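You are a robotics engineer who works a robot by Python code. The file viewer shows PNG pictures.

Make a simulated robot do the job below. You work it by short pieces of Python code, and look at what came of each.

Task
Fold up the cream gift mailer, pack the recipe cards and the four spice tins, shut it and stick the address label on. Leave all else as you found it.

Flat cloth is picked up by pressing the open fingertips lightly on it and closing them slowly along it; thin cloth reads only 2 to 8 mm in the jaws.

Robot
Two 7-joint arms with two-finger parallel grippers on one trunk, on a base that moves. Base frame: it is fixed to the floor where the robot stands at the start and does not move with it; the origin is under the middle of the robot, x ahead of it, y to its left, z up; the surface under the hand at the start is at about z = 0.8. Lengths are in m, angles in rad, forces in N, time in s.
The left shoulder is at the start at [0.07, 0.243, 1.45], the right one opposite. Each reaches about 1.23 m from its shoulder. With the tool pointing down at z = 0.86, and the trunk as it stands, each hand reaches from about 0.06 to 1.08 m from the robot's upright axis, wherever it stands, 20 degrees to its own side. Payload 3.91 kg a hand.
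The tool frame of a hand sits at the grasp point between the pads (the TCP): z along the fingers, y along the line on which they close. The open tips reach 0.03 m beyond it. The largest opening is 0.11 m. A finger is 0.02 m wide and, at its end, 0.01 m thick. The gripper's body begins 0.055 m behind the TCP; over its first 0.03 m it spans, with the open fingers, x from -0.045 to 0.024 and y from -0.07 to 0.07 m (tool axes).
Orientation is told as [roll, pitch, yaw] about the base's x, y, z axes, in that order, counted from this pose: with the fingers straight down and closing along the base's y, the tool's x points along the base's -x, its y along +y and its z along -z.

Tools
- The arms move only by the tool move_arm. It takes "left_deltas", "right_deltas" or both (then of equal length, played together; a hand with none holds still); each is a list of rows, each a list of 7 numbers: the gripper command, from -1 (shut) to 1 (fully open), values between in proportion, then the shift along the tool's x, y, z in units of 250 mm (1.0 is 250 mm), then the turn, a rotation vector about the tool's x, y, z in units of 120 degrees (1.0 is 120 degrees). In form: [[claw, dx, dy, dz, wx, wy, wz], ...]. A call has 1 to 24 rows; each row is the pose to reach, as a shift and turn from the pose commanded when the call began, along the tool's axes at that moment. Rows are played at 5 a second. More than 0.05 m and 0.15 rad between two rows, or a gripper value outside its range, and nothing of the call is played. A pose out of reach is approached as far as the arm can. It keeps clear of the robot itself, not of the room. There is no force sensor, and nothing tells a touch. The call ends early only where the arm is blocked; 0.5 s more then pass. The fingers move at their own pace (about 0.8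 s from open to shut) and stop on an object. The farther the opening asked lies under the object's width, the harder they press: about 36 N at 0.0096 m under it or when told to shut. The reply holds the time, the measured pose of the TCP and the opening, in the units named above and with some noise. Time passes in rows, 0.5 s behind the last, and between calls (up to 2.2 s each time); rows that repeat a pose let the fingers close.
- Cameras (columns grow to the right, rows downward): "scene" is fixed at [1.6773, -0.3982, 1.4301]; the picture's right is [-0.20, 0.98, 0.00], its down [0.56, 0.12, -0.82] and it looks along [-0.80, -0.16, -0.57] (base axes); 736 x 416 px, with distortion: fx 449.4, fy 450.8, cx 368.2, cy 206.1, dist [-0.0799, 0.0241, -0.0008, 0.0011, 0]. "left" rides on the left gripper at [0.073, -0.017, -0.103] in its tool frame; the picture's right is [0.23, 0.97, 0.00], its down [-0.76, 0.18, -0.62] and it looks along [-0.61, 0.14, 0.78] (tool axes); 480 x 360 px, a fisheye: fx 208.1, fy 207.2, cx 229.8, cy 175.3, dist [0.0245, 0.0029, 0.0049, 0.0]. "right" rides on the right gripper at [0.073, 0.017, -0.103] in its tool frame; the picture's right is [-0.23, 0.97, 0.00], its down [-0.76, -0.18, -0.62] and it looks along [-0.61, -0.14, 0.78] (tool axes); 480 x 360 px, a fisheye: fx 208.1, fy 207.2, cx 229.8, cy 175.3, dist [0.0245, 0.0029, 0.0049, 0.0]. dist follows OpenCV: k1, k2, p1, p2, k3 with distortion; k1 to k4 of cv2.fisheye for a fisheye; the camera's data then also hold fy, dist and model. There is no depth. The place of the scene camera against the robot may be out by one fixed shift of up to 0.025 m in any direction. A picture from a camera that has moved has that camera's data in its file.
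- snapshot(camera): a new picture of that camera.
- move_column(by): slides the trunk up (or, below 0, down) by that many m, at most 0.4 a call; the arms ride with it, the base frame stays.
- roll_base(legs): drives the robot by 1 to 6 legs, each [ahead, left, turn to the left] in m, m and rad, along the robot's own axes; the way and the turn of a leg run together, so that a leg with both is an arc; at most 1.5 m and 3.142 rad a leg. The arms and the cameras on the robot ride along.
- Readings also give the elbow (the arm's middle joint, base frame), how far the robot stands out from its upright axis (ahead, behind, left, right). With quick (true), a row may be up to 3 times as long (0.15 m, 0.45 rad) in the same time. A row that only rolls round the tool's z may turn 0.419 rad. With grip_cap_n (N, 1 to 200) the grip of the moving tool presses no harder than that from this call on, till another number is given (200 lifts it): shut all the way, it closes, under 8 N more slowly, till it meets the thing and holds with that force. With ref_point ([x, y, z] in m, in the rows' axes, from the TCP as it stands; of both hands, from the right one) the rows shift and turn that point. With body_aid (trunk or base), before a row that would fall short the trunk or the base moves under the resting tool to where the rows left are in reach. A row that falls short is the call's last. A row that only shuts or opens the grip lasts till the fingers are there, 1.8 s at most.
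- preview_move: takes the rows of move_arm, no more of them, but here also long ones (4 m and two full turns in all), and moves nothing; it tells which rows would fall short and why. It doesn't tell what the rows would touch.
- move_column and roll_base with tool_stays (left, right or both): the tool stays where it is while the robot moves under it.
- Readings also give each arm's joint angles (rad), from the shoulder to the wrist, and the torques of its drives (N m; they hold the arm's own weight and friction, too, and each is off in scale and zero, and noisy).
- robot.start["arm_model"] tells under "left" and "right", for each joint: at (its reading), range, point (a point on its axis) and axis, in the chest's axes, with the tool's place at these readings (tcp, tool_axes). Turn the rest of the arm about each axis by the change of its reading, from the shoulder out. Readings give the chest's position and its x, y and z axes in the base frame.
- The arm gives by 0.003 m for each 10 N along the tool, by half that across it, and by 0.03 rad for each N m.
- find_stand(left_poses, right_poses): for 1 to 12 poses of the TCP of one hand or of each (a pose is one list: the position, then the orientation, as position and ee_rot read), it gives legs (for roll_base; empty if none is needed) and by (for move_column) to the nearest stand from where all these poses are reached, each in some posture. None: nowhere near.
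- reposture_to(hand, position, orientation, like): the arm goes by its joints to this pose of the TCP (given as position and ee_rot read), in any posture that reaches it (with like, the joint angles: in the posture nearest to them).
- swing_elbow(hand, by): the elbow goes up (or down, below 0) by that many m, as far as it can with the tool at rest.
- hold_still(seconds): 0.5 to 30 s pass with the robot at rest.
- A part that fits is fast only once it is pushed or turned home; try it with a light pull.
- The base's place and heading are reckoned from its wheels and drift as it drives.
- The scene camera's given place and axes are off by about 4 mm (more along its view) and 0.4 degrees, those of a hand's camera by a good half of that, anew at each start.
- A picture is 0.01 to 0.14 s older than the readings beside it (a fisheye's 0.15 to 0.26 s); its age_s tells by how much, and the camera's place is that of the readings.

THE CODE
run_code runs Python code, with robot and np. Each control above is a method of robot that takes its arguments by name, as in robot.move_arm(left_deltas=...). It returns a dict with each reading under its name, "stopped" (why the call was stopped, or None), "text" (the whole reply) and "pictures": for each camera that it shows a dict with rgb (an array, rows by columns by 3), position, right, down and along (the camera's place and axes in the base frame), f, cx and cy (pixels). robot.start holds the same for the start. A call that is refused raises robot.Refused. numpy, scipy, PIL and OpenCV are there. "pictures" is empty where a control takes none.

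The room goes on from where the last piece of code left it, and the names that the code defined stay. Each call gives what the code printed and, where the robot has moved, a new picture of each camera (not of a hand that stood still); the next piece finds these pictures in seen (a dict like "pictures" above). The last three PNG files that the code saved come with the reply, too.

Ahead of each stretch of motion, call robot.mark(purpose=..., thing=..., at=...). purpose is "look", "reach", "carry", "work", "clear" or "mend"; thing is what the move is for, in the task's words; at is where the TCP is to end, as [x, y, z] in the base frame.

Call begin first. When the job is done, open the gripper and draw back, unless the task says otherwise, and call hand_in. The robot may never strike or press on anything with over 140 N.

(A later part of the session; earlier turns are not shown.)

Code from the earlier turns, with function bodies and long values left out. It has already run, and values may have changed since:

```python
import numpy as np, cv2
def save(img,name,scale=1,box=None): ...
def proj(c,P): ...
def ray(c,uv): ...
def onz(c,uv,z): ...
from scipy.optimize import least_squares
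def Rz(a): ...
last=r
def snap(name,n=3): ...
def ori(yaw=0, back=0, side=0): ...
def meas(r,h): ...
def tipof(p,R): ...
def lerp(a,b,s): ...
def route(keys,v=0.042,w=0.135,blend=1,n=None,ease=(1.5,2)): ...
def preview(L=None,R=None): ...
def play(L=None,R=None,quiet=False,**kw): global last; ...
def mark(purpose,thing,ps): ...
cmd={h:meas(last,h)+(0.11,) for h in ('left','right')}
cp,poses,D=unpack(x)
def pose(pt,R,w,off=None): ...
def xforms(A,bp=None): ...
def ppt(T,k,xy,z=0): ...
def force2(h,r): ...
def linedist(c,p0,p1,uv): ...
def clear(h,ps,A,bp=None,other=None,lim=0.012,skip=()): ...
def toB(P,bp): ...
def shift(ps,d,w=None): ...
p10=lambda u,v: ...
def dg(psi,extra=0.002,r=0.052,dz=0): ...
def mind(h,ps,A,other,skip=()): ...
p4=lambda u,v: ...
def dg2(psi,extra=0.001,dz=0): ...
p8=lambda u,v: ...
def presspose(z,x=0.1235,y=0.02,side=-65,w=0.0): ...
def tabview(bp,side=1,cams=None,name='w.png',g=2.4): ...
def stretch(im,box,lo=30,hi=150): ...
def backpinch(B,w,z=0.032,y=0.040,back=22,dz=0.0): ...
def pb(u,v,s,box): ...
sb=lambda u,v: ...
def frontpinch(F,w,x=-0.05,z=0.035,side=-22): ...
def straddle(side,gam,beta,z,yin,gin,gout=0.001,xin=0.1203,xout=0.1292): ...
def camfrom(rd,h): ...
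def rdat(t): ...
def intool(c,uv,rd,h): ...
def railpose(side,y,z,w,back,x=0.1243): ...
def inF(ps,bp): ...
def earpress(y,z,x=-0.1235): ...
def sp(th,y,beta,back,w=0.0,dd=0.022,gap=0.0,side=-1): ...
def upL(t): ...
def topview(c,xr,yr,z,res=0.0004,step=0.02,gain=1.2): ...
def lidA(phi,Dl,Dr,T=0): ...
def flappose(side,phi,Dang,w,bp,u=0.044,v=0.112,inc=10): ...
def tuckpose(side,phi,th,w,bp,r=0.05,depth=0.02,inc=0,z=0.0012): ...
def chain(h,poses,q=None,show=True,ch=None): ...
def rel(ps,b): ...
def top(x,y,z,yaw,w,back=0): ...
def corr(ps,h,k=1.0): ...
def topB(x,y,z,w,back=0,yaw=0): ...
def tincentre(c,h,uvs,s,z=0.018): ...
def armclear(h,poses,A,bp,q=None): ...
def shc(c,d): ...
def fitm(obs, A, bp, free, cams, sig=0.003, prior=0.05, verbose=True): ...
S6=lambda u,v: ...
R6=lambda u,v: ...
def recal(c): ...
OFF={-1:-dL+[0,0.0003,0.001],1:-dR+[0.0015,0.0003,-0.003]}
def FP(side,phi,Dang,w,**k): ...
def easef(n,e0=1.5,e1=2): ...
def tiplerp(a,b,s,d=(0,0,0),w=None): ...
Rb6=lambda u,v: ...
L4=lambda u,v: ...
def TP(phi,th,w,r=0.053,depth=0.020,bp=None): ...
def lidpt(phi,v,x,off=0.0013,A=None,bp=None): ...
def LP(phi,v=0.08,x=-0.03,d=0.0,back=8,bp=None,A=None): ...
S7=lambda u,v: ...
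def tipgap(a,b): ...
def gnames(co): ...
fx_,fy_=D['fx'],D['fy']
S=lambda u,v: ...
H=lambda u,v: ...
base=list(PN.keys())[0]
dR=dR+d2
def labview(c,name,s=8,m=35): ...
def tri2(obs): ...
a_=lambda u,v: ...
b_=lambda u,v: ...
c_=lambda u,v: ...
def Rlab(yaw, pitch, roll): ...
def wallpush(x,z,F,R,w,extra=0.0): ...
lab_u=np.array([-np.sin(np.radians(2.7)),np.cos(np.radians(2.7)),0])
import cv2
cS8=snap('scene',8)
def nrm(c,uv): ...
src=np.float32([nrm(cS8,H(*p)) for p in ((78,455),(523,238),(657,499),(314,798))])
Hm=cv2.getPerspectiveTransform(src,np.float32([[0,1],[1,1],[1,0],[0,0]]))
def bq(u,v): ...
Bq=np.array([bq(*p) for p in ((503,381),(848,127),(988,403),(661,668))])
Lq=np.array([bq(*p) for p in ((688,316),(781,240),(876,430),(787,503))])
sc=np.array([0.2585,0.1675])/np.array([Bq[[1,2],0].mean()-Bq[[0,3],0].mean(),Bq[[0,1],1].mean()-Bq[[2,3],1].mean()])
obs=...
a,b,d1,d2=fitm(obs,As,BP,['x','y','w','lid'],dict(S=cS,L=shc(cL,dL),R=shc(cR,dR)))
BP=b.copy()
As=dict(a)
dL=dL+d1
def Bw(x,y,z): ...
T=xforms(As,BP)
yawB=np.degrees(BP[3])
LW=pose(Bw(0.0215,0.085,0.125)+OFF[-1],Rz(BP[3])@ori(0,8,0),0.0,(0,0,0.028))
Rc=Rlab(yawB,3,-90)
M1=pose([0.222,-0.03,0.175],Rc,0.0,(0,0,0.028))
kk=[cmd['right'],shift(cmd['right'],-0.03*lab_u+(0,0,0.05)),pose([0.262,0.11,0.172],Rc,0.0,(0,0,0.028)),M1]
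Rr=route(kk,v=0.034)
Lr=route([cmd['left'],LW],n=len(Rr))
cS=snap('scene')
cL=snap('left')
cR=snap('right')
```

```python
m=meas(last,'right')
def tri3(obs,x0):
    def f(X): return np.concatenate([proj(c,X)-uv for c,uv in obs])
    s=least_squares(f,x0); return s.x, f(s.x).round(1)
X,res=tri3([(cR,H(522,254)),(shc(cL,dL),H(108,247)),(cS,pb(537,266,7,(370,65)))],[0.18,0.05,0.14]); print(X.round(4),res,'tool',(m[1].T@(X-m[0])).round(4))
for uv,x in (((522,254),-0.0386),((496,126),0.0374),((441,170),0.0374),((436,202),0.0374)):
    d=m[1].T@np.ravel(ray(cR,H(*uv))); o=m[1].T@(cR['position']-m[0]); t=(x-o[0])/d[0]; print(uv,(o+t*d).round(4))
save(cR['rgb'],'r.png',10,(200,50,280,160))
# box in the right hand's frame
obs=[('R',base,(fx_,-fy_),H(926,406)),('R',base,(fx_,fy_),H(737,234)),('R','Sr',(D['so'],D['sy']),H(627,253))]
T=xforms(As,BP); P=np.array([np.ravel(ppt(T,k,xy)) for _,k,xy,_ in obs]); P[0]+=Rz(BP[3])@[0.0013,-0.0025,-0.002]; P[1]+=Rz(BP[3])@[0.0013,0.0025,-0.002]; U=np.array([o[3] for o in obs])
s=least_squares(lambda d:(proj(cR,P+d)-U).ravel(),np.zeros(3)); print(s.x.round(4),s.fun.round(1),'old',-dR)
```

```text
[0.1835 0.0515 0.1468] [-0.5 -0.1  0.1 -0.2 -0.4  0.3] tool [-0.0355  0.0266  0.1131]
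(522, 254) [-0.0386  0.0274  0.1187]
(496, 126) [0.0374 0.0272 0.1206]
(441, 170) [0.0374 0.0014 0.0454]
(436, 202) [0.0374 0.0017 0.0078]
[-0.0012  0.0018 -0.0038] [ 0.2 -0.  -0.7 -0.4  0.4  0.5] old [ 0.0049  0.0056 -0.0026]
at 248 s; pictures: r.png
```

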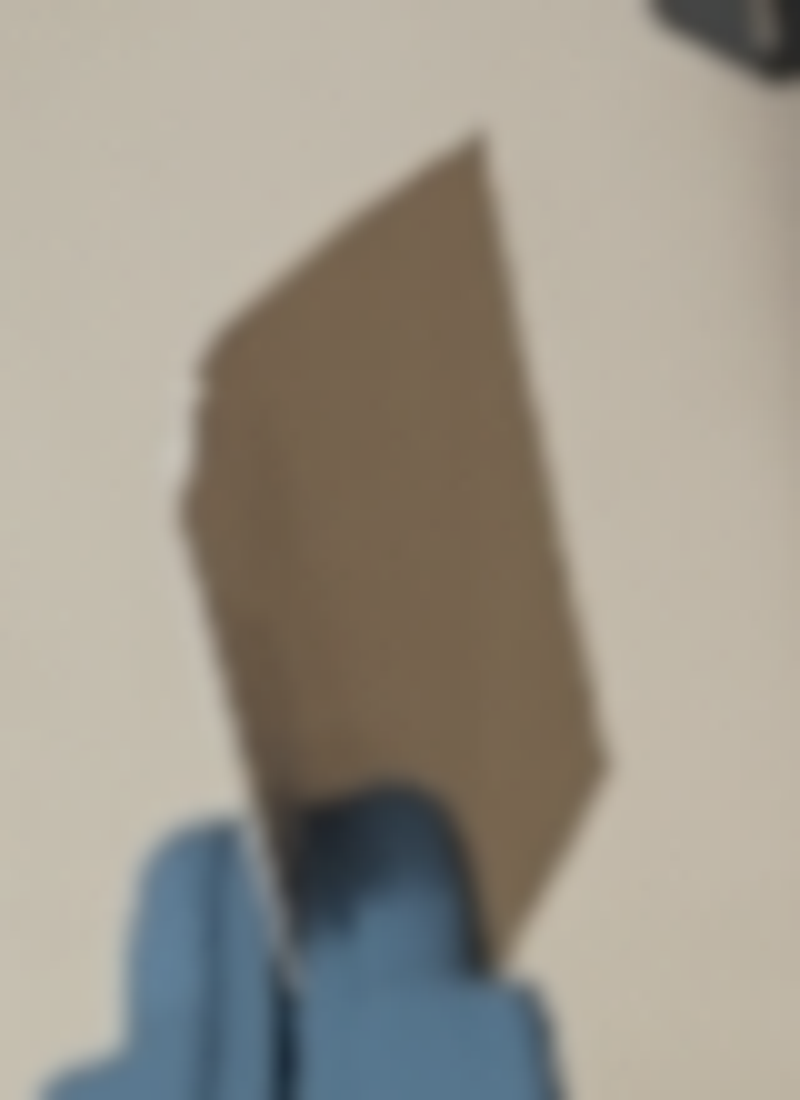

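```python
offR=np.array([-0.0012,0.0018,-0.0038]); dR=-offR; OFF[1]=offR; trk=np.array([0.002,0,0.0015])
FE=np.array([0.0005,0.027,0.116])
Rh=Rlab(yawB,0.5,-90)
HOV=pose(Bw(0.0215,0.056,0.083+0.011)+offR-trk,Rh,0.0,FE); print(tipof(HOV[0],HOV[1]).round(4))
k1_=shift(lerp(cmd['right'],HOV,0.5),(0.005,-0.014,0.004)); k2_=shift(HOV,(0.02,-0.001,0.012))
Rr=route([cmd['right'],k1_,k2_,HOV],v=0.03)
for p in Rr: print(tipof(p[0],p[1]).round(4),(p[0]+p[1]@FE).round(4),clear('right',shift(p,dR),As,BP,cmd['left'],0.04))
print(armclear('right',Rr,As,BP)[0]); chain('right',[Rr[-1]]); preview(R=Rr)
```

```text
[ 0.0623 -0.062   0.1165]
[ 0.2137 -0.0333  0.1722] [0.2079 0.053  0.1408] []
[ 0.1909 -0.0425  0.1645] [0.1851 0.0441 0.1337] ['F/rail 38', 'eFr/rail 40', 'Sr/rail 38']
[ 0.166  -0.0524  0.1561] [0.1602 0.0344 0.1259] ['F/rail 38', 'eFr/rail 40', 'Sr/rail 38']
[ 0.1403 -0.0597  0.1475] [0.1345 0.0273 0.118 ] ['F/rail 39', 'Sr/rail 39']
[ 0.1137 -0.0615  0.1388] [0.1079 0.0257 0.1101] ['F/rail 37']
[ 0.0872 -0.0625  0.1295] [0.0814 0.025  0.1016] ['F/fin+ 34', 'lid/fin+ 38', 'T/fin+ 38']
[ 0.0684 -0.0623  0.12  ] [0.0625 0.0253 0.0923] ['F/fin+ 24', 'lid/fin+ 28', 'T/fin+ 29']
[ 0.0623 -0.062   0.1165] [0.0564 0.0256 0.0887] ['F/fin+ 21', 'lid/fin+ 25', 'T/fin+ 25']
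['box 183', 'box 181', 'box 182', 'box 183', 'box 180', 'box 175', 'box 171', 'box 170']
right [ 0.11  0.56 -1.25  2.03 -1.3  -1.25  0.05] e 0.0 elb [ 0.56 -0.41  0.18] wr [ 0.08 -0.28  0.12]
every row is in reach
at 248 s; pictures: scene
```

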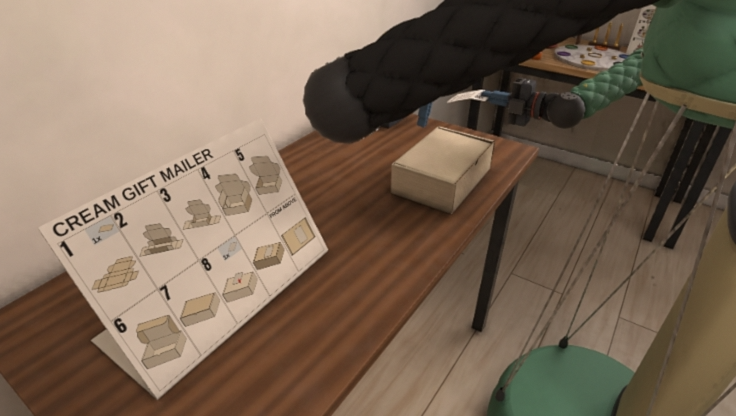

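```python
HOV=shift(HOV,(0,0,0.002))
Rr=route([cmd['right'],k1_,k2_,HOV],v=0.028,ease=(1.5,2.5))
mark('carry','address label',HOV)
r=play(R=Rr)
cS=snap('scene'); cL=snap('left'); cR=snap('right')
save(cS['rgb'],'s.png',7,(370,85,540,220)); save(cL['rgb'],'l.png',2); save(cR['rgb'],'r.png',2)
```

```text
left tip [0.0545 0.0534 0.1286] err mm [-1.3 -1.4  2.6] rot [-0.1 -0.5 -0.1] w 0.0002 elb [-0.43 -0.11  0.38] 
   q [0.997, 0.503, -1.52, 1.936, 0.876, -1.511, 1.464] tq [52.73, -2.72, 21.75, 16.69, 0.21, -0.55, -0.21]
right tip [ 0.061  -0.0623  0.1177] err mm [-1.3 -0.3 -0.9] rot [ 0.3  0.2 -0.1] w 0.0001 elb [ 0.56 -0.41  0.18] 
   q [0.11, 0.562, -1.26, 2.037, -1.318, -1.262, 0.049] tq [12.3, 8.57, 3.64, 16.11, -0.89, 0.23, 0.01]
t 250.1 stopped None chest [ 0.063 -0.56   0.651] {"right joints allow a turn about the tool's z of": [2.967, -3.142]}
at 250 s; pictures: scene, right, s.png, l.png, r.png
```

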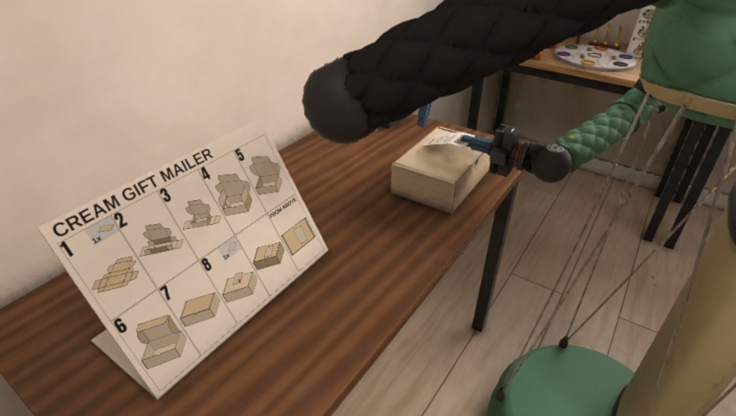

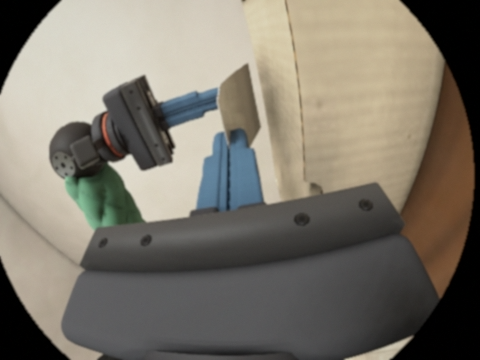

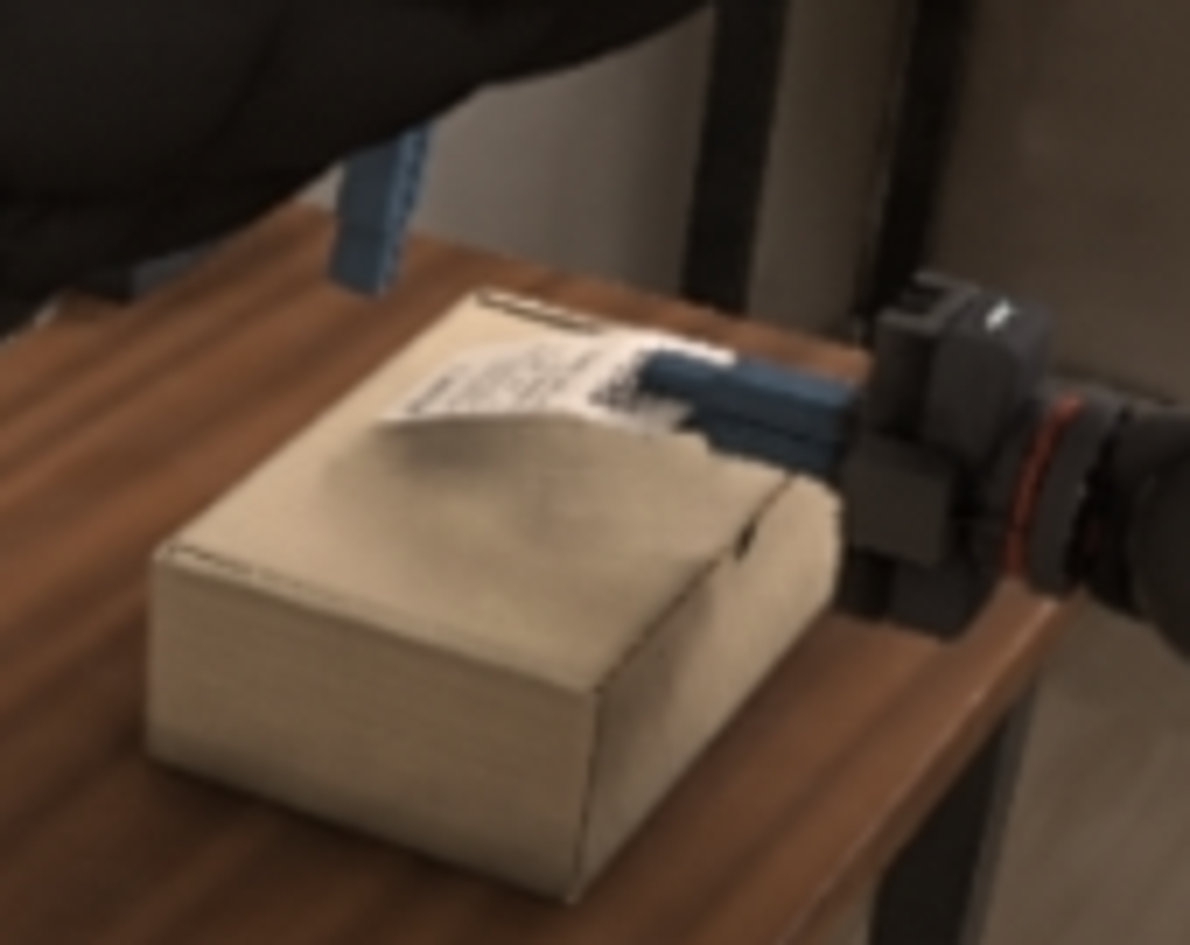

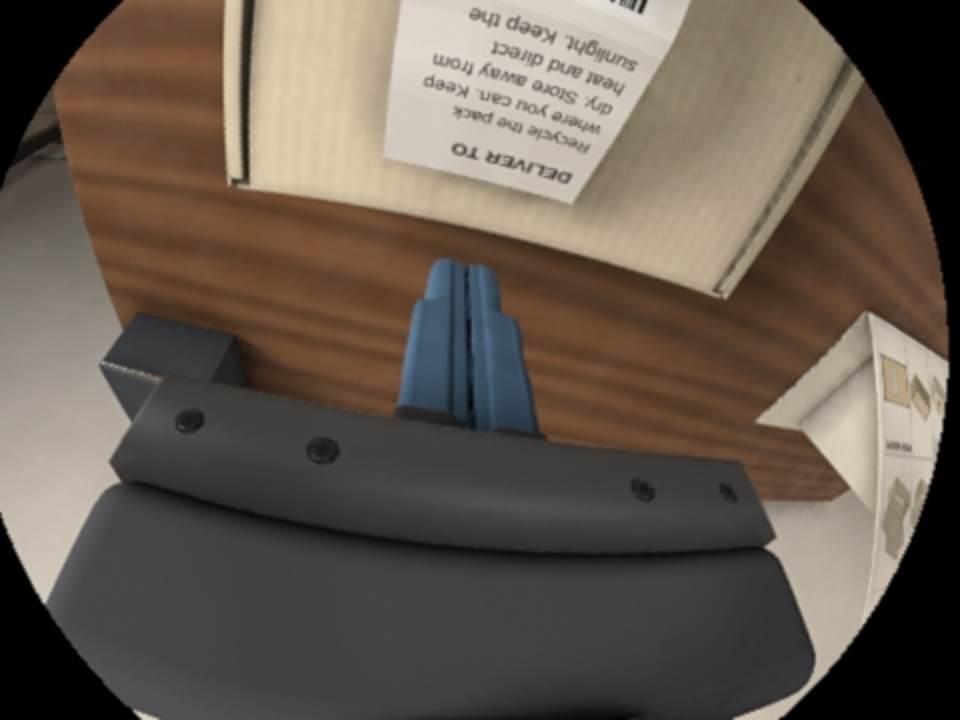

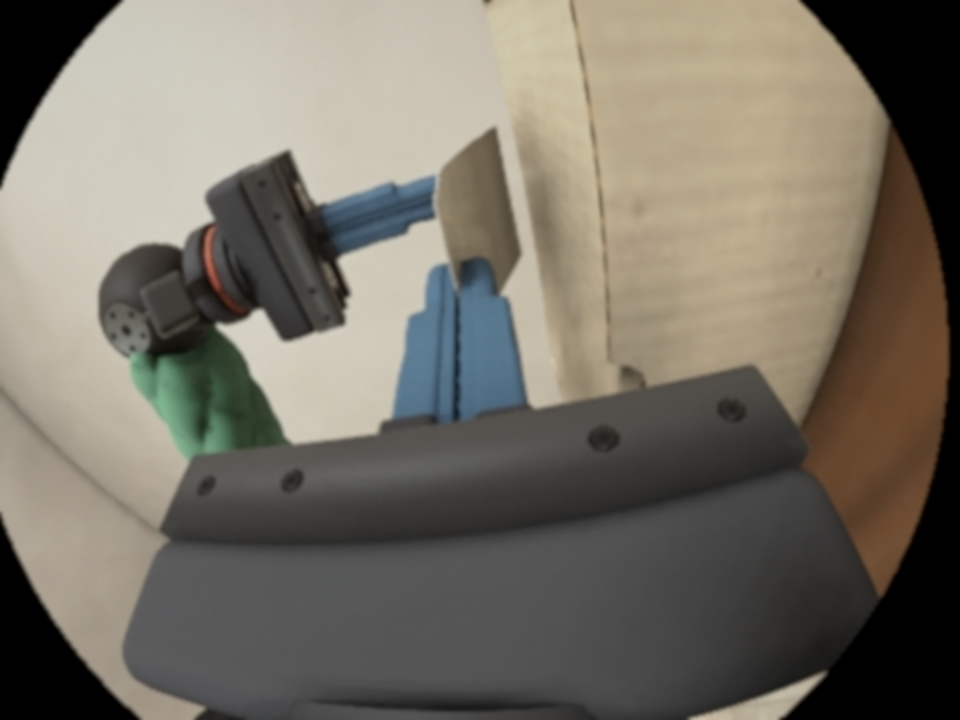

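```python
T=xforms(As,BP)
P=np.array([np.ravel(ppt(T,'Sr',(D['so'],D['sy']),0)),np.ravel(ppt(T,'Sl',(-D['so'],D['sy']),0))])+np.array([[0.0013,0,0.0013],[-0.0013,0,0.0013]])
print(P.round(4)); U=np.array([H(228,186),H(726,299)])
s=least_squares(lambda d:np.r_[(proj(cL,P+d)-U).ravel(),(d+dL)*100],np.zeros(3)); offL=s.x; print('offL',offL.round(4),s.fun.round(1),'old',-dL)
cLs=shc(cL,-offL)
# right camera: lid back edge, front wall top edge and the notch
def lin(c,A,B,uv): return linedist(c,A,B,uv)
be=[np.ravel(ppt(T,'lid',(x,D['bw']),-0.0013)) for x in(-0.117,0.117)]; fe=[np.ravel(ppt(T,'F',(x,-D['fw']),-0.0013)) for x in(-0.12,0.12)]
fb=[Bw(x,-0.0826,0.001) for x in(-0.12,0.12)]
def fR(d):
    c=shc(cR,-d); return np.r_[[lin(c,*be,H(*p)) for p in ((497,60),(516,135),(536,270),(553,360))],[lin(c,*fe,H(*p)) for p in ((574,10),(592,110),(604,230),(610,350))],[lin(c,*fb,H(*p)) for p in ((885,140),(855,290),(810,415))],(d-offR)*200]
s=least_squares(fR,offR); print('offR',s.x.round(4),s.fun.round(1)); offR2=s.x; cRs=shc(cR,-offR2)
for nm,ul,ur in (('FR',(384,156),(496,126)),('FL',(573,204),(522,254))):
    X,res=tri3([(cLs,H(*ul)),(cRs,H(*ur))],[0.06,0.02,0.09]); print(nm,toB(X,np.r_[BP[:2],0,BP[3]]).round(4),res)
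m=meas(last,'right'); print('FE by hand',toB(m[0]+m[1]@FE-offR2,np.r_[BP[:2],0,BP[3]]).round(4))
```

```text
[[ 0.165   0.0594  0.0831]
 [-0.0928  0.0409  0.0829]]
offL [-0.0017 -0.0011 -0.0002] [ 0.  -0.3 -0.1  0.3  0.  -0.3 -0.1] old [-0.002   0.0021  0.0009]
offR [-0.0012  0.0013 -0.0036] [-0.4  0.9 -1.3  0.7 -0.2  0.3 -0.2  0.2 -1.4  0.2  1.7  0.  -0.1  0. ]
FR [[0.0558 0.0554 0.0939]] [-0.4  0.   0.2  0.5]
FL [[-0.0201  0.0568  0.094 ]] [-0.6  0.1  0.   0.8]
FE by hand [[0.0183 0.0566 0.094 ]]
at 250 s; pictures: none, as the robot has not moved
```

```python
offR=offR2; dR=-offR; OFF[1]=offR; dL=-offL; OFF[-1]=offL
m=meas(last,'right'); trk=(m[0]+m[1]@FE)-(cmd['right'][0]+cmd['right'][1]@FE); print(trk)
H1=np.array([0.0005,0.001,0.045]); yl=yawB+0.7
def lidz(y): return 0.0830-(0.056-y)*0.0255
def st(hz,pitch,dy=None):
    dy=np.sqrt(0.0756**2-hz**2) if dy is None else dy
    return pose(Bw(0.0215,0.056-dy,0.083+hz)+offR-trk,Rlab(yl,pitch,-90),0.0,H1)
c0=st(0.026+0.005,0.5,0.071); c1=st(0.026,0.5); c2=st(0.019,5); c3=st(0.012,10); c4=st(0.0080,13,0.0750); c5=st(0.0060,14,0.0750)
Rr=[c0,c1,c2,c3,c4,c5]
def LD(y,h,w=0.028,x=0.0215,back=2): return pose(Bw(x,y,lidz(y)+h)+offL,Rz(BP[3])@ori(0,back,0),w,(0,0,0.028))
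Lk=LD(0.039,0.012)
Lr=route([cmd['left'],LD(0.055,0.036,0.02,back=5),Lk],n=6,ease=(2,1.5))
for p,l in zip(Rr,Lr): print(tipof(p[0],p[1]).round(4),tipof(l[0],l[1]).round(4),clear('right',shift(p,dR+trk),As,BP,l,0.04))
for y in (0.038,0,-0.038): print(y,clear('right',shift(c5,dR+trk),As,BP,LD(y,0),0.05))
preview(L=Lr,R=Rr)
```

```text
[-0.0012 -0.0002 -0.0003]
[ 0.0657 -0.0626  0.1119] [0.0558 0.0513 0.1251] ['F/fin+ 15', 'lid/fin+ 20', 'T/fin+ 20']
[ 0.0657 -0.0626  0.1069] [0.0565 0.0411 0.1222] ['F/fin+ 10', 'lid/fin+ 15', 'T/fin+ 15']
[ 0.0659 -0.0646  0.1012] [0.0575 0.0281 0.1166] ['F/fin+ 8', 'lid/fin+ 11', 'T/fin+ 13']
[ 0.066  -0.0658  0.0957] [0.0583 0.0169 0.1079] ['F/fin+ 7', 'lid/tip+ 8', 'T/fin+ 11']
[ 0.066  -0.0659  0.0925] [0.0589 0.0085 0.0981] ['F/fin+ 6', 'lid/tip+ 5', 'T/fin+ 10']
[ 0.066  -0.0658  0.0908] [0.0591 0.0057 0.0943] ['F/fin+ 5', 'lid/tip+ 3', 'T/fin+ 9']
0.038 ['F/fin+ 5', 'lid/tip+ 3', 'T/fin+ 9']
0 ['F/fin+ 5', 'lid/tip+ 3', 'T/fin+ 9', 'other/tip- 21']
-0.038 ['F/fin+ 5', 'lid/tip+ 3', 'T/fin+ 9', 'other/tip- 3']
every row is in reach
at 250 s; pictures: scene
```

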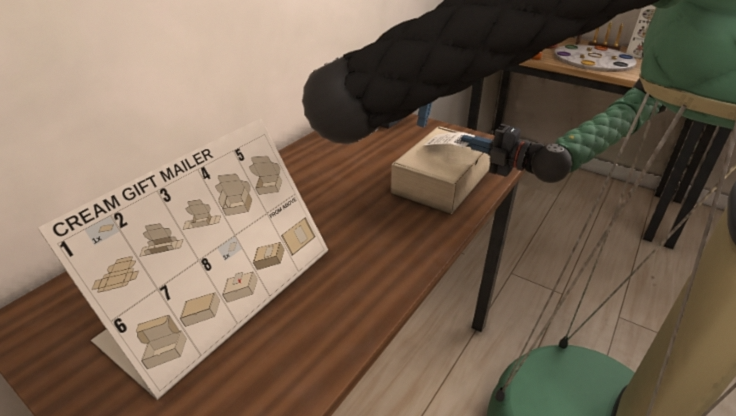

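```python
mark('carry','address label',c5)
r=play(L=Lr,R=Rr)
print(force2('left',last),force2('right',last))
cS=snap('scene'); cL=snap('left'); cR=snap('right')
save(cS['rgb'],'s.png',7,(370,85,540,220)); save(cL['rgb'],'l.png',2); save(cR['rgb'],'r.png',5,(150,20,330,220))
```

```text
left tip [0.059 0.005 0.096] err mm [-0.3 -0.7  1.7] rot [-0.1 -0.4  0.1] w 0.0281 elb [-0.43 -0.12  0.37] 
   q [0.946, 0.501, -1.538, 1.946, 0.925, -1.51, 1.48] tq [51.23, -1.96, 21.29, 17.64, 0.38, -0.57, -0.3]
right tip [ 0.0656 -0.0666  0.0916] err mm [-0.4 -0.8  0.6] rot [ 0.4 -0.1 -0.1] w 0.0001 elb [ 0.56 -0.42  0.18] 
   q [0.093, 0.572, -1.222, 2.086, -1.052, -1.239, -0.082] tq [12.24, 9.09, 4.36, 16.65, -0.85, 0.05, 0.01]
t 252.6 stopped None chest [ 0.063 -0.56   0.651] {"left joints allow a turn about the tool's z of": [4.887, -2.443], "right joints allow a turn about the tool's z of": [3.491, -3.84]}
[ 1.2 -0.5 -3.2] [-1.  -0.  -0.2]
at 253 s; pictures: scene, right, left, s.png, l.png, r.png
```

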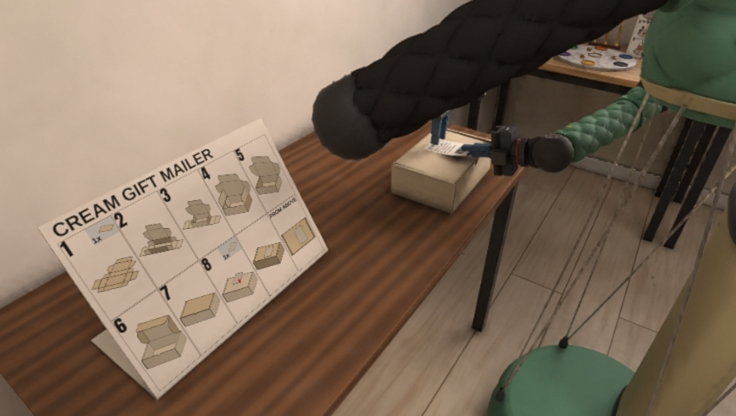

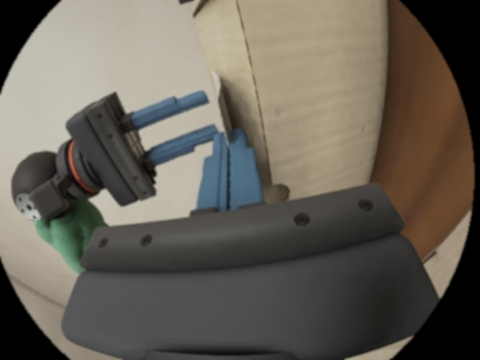

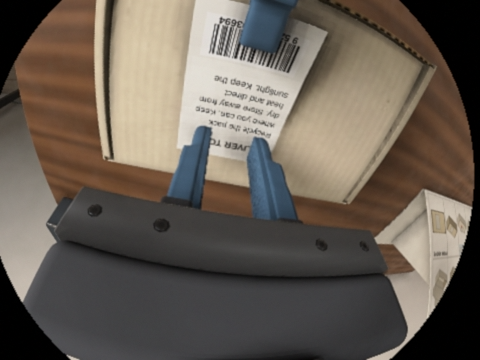

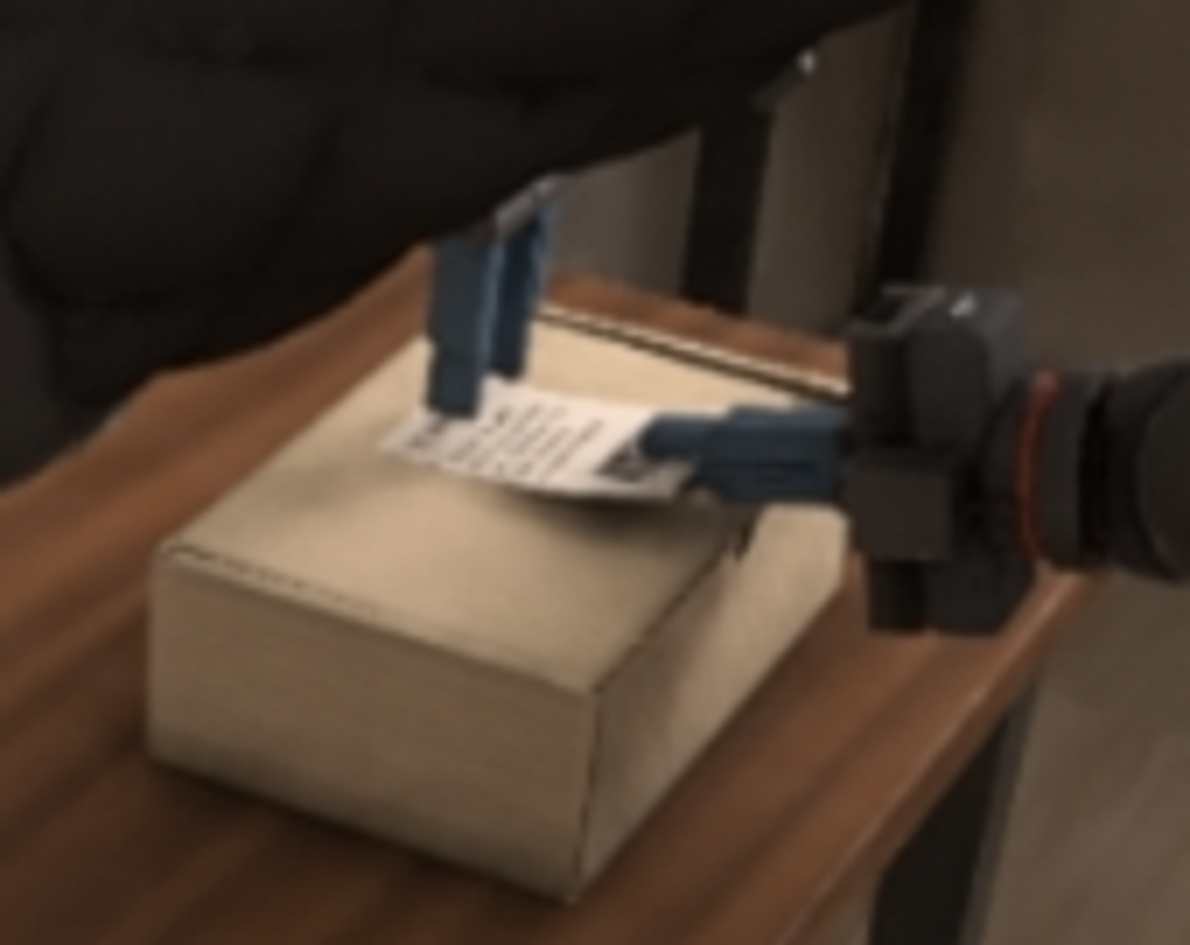

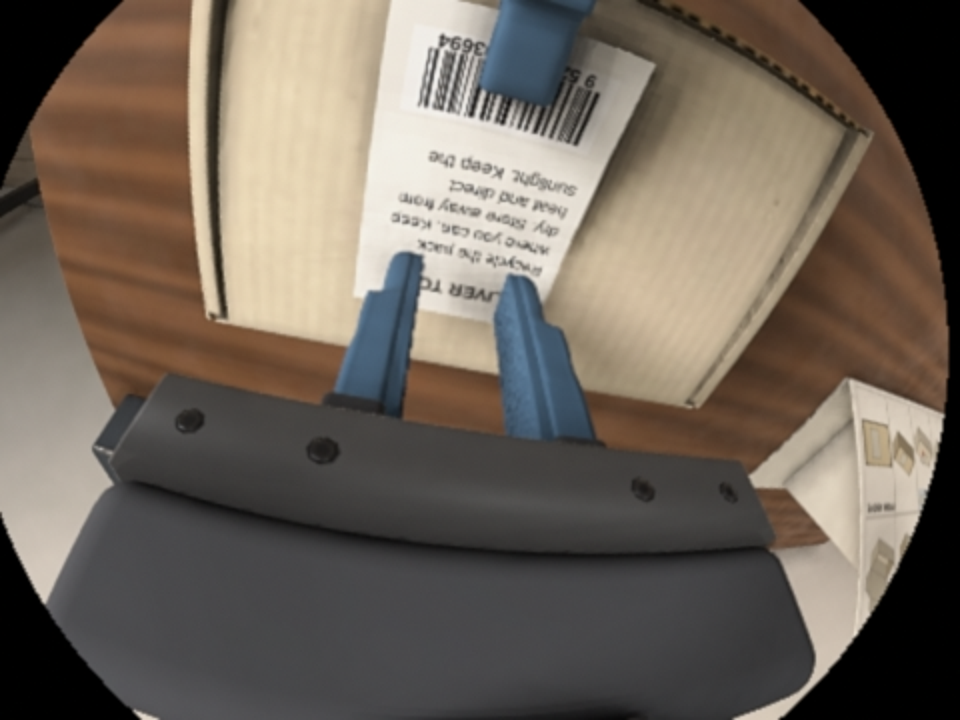

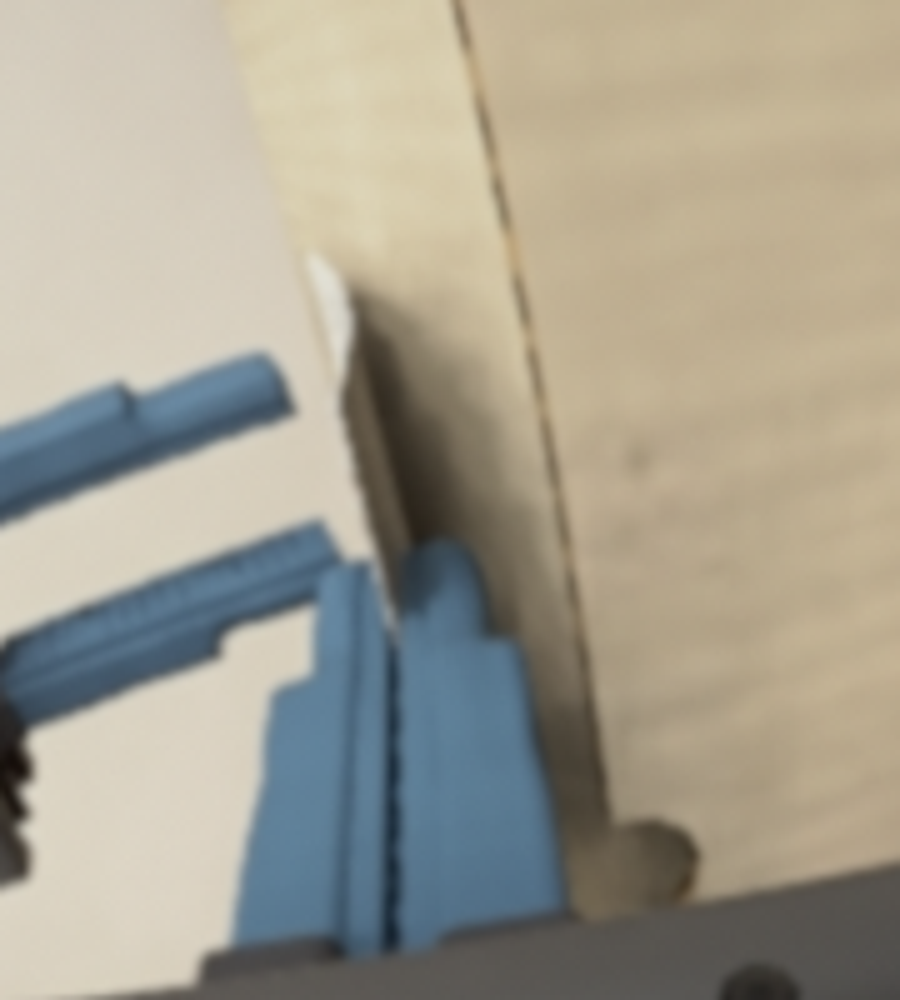

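```python
cLs=shc(cL,dL); Bz=np.r_[BP[:2],0,BP[3]]
print('FR',toB(onz(cLs,H(354,295),0.083),Bz).round(4),'NL',toB(onz(cLs,H(655,64),0.0985),Bz).round(4))
Lp=LD(0.039,-0.005)
mark('work','address label',Lp)
r=play(L=[LD(0.039,0.004),LD(0.039,-0.002),Lp],quiet=True); print(force2('left',last),force2('right',last),(tipof(*meas(last,'left'))-tipof(Lp[0],Lp[1])).round(4))
Ra=cmd['right']; za=Ra[1][:,2]; ya=Ra[1][:,1]
Ro=shift(Ra,-0.003*ya,w=0.007)
Rw=shift(Ro,-0.040*za)
mark('clear','address label',Rw)
r=play(R=[Ro,Ro,Ro,shift(Ro,-0.008*za),shift(Ro,-0.024*za),Rw])
print(force2('left',last),force2('right',last))
cS=snap('scene'); cL=snap('left'); cR=snap('right')
save(cS['rgb'],'s.png',7,(370,85,540,220)); save(cL['rgb'],'l.png',2); save(cR['rgb'],'r.png',5,(150,20,330,220))
```

```text
FR [[0.0587 0.0582 0.083 ]] NL [[-0.0169 -0.0543  0.0985]]
[-0.3 -0.9  6.1] [-1.2  1.1 -0.6] [ 0.0003 -0.0013  0.0054]
left tip [0.0596 0.0043 0.0826] err mm [ 0.4 -1.3  5.3] rot [-0.2 -0.1  0. ] w 0.0283 elb [-0.42 -0.12  0.36] 
   q [0.932, 0.496, -1.545, 1.925, 0.911, -1.499, 1.473] tq [46.13, -2.0, 18.25, 14.98, 0.32, -0.44, -0.16]
right tip [ 0.0702 -0.1043  0.1033] err mm [ 1.  -0.5 -0.3] rot [ 0.4 -0.1 -0.1] w 0.0062 elb [ 0.57 -0.44  0.18] 
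   q [0.052, 0.592, -1.246, 2.143, -1.093, -1.276, -0.094] tq [10.25, 8.2, 2.86, 17.07, -0.95, 0.23, 0.03]
t 255.3 stopped None chest [ 0.063 -0.561  0.65 ] {"right joints allow a turn about the tool's z of": [3.491, -3.491]}
[-0.4 -1.3  6.5] [ 0.6 -0.2 -0.4]
at 255 s; pictures: scene, right, left, s.png, l.png, r.png
```

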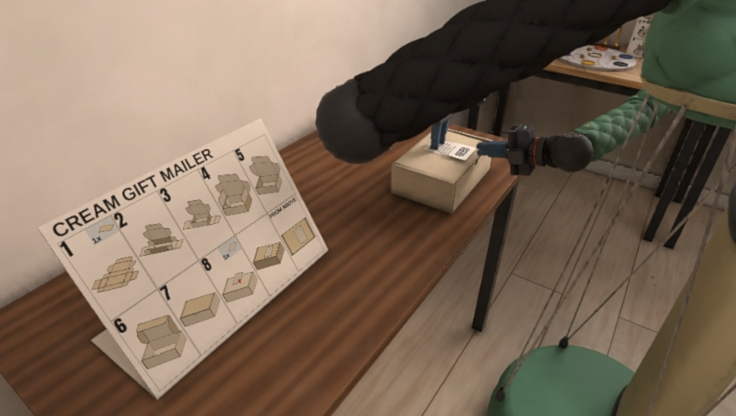

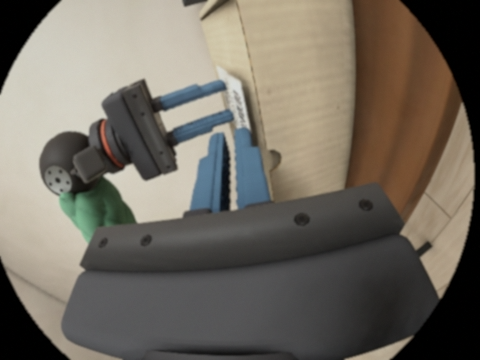

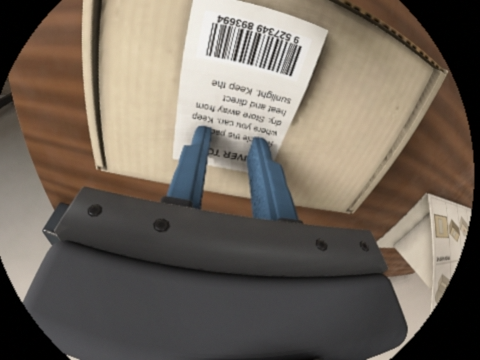

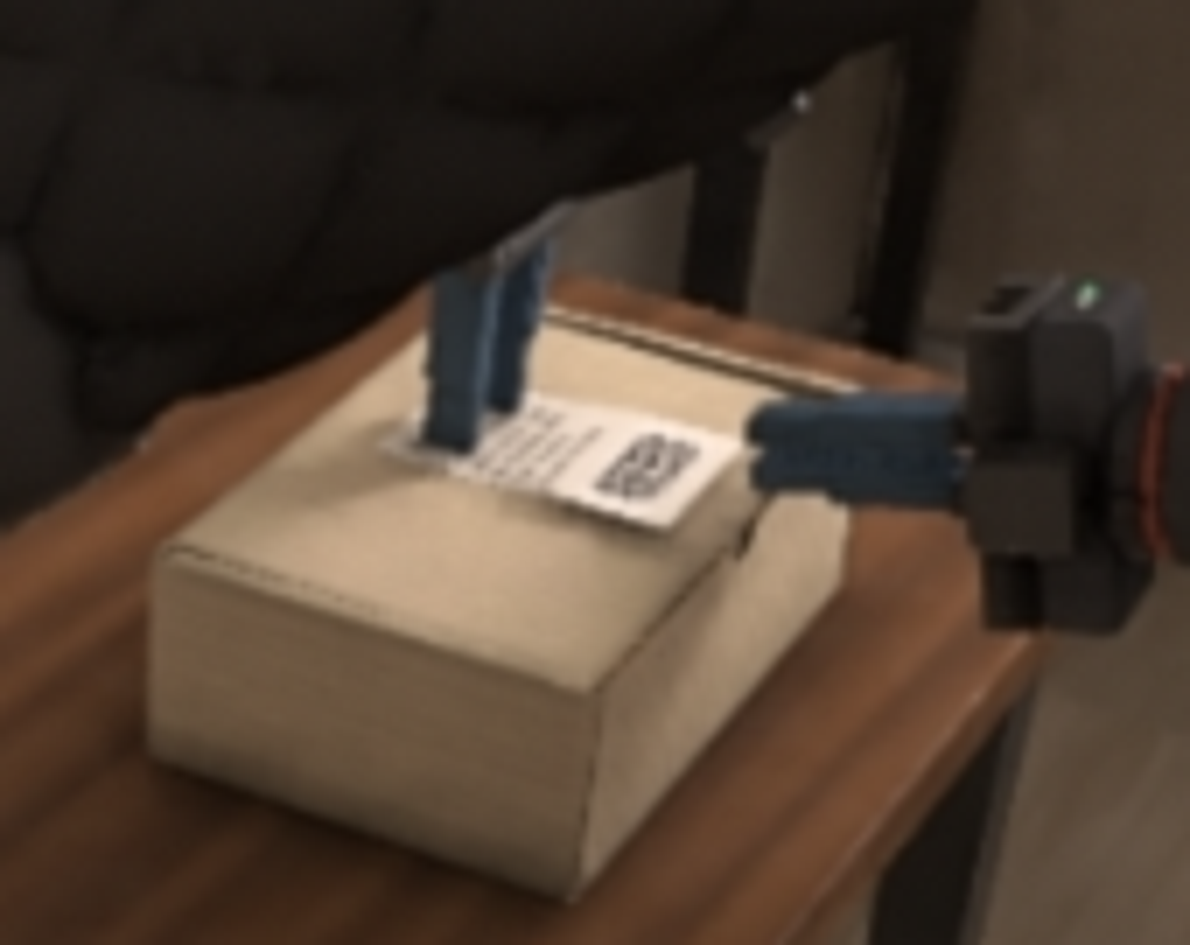

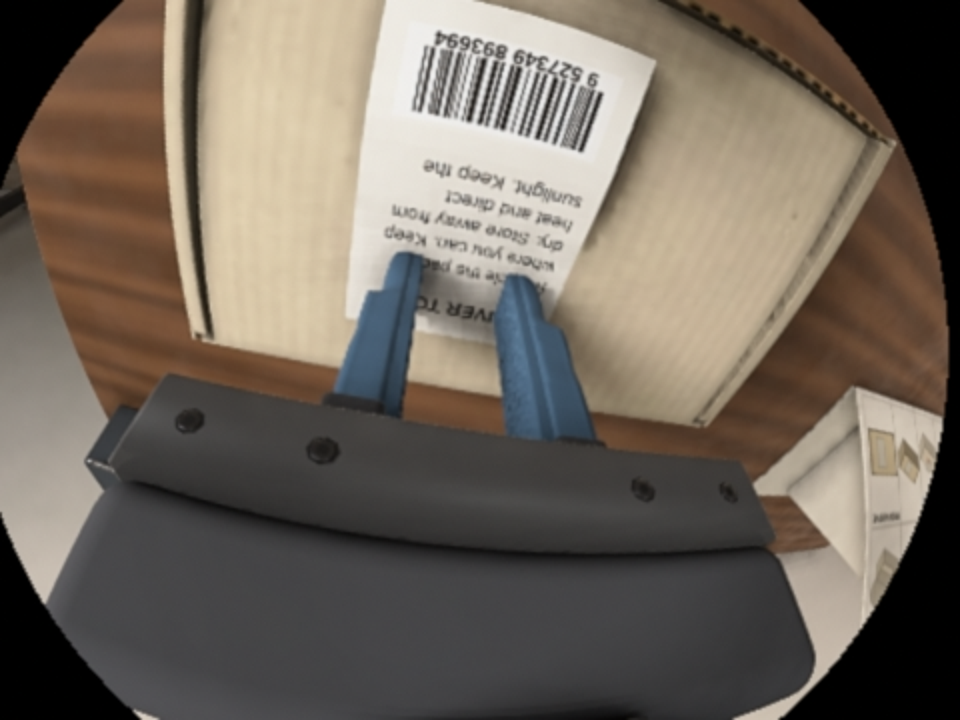

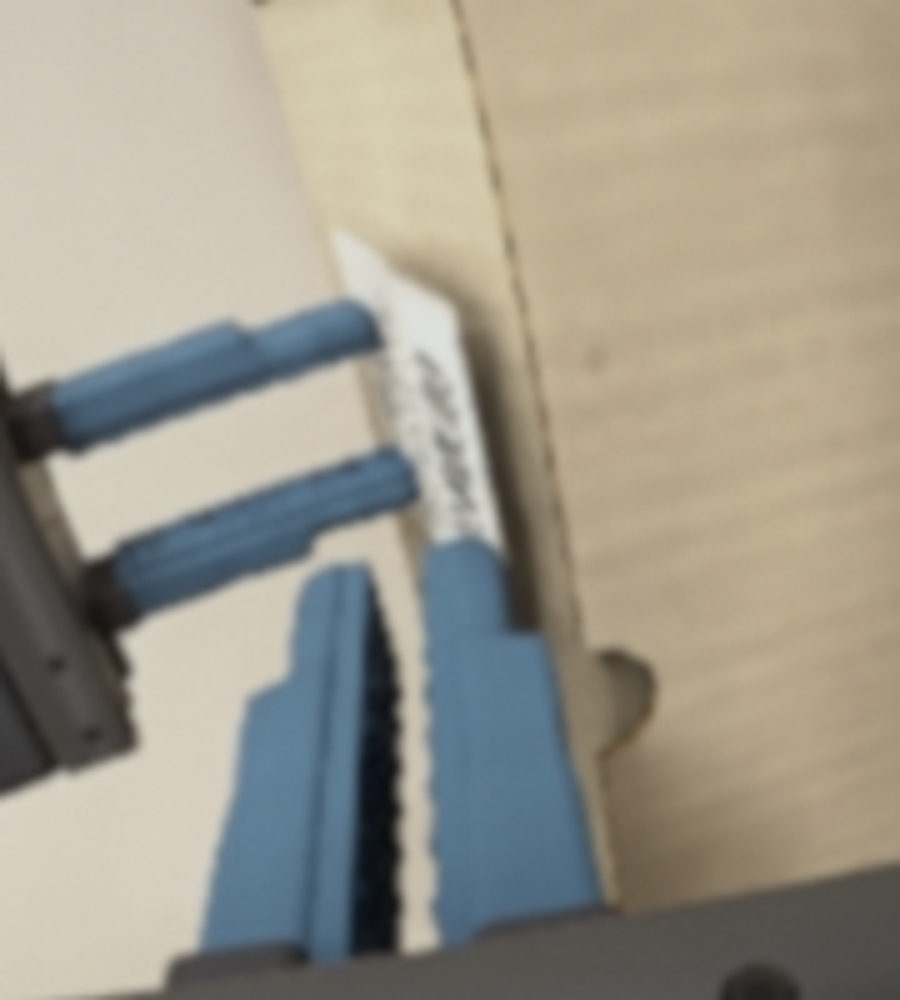

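```python
Lr=[LD(0.038,0.006),LD(0.004,0.009),LD(0.001,-0.001),LD(0.001,-0.006),LD(0.001,-0.006),LD(0.001,-0.006),LD(0.000,0.006),LD(-0.036,0.010),LD(-0.039,-0.001),LD(-0.039,-0.006),LD(-0.039,-0.006)]
for l in Lr[::2]: print(clear('right',shift(cmd['right'],dR),As,BP,l,0.04))
mark('work','address label',Lr[-1])
r=play(L=Lr[:5],quiet=True); print(force2('left',last),(tipof(*meas(last,'left'))-tipof(Lr[4][0],Lr[4][1])).round(4),last['stopped'])
r=play(L=Lr[6:10]); print(force2('left',last))
cS=snap('scene'); cL=snap('left'); cR=snap('right')
save(cS['rgb'],'s.png',7,(370,85,540,220)); save(cL['rgb'],'l.png',2); save(cR['rgb'],'r.png',5,(150,20,330,220))
```

```text
['F/tip+ 10', 'lid/tip+ 14', 'T/tip+ 14']
['F/tip+ 10', 'lid/tip+ 14', 'T/tip+ 14']
['F/tip+ 10', 'lid/tip+ 14', 'T/tip+ 14']
['F/tip+ 10', 'lid/tip+ 14', 'T/tip+ 14']
['F/tip+ 10', 'lid/tip+ 14', 'T/tip+ 14', 'other/rail 12']
['F/tip+ 10', 'lid/tip+ 14', 'T/tip+ 14', 'other/rail 7']
[-0.2 -1.   7.5] [ 0.0011 -0.0028  0.0059] None
left tip [ 0.0655 -0.0733  0.0801] err mm [ 0.6 -1.2  5.8] rot [-0.2 -0.2  0.1] w 0.0283 elb [-0.43 -0.14  0.34] 
   q [0.887, 0.51, -1.593, 2.054, 0.84, -1.534, 1.592] tq [43.56, -1.09, 17.01, 14.26, -0.1, -0.37, -0.36]
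right tip [ 0.0704 -0.1044  0.1043] err mm [ 1.2 -0.7  0.7] rot [ 0.4 -0.1 -0.1] w 0.0062 elb [ 0.57 -0.44  0.18] 
   q [0.052, 0.592, -1.246, 2.142, -1.094, -1.276, -0.093] tq [9.57, 8.43, 2.65, 16.59, -1.01, 0.41, 0.02]
t 257.7 stopped None chest [ 0.063 -0.562  0.65 ] {"left joints allow a turn about the tool's z of": [5.236, -2.443]}
[-0.4 -4.1  8.4]
at 258 s; pictures: scene, left, s.png, l.png, r.png
```

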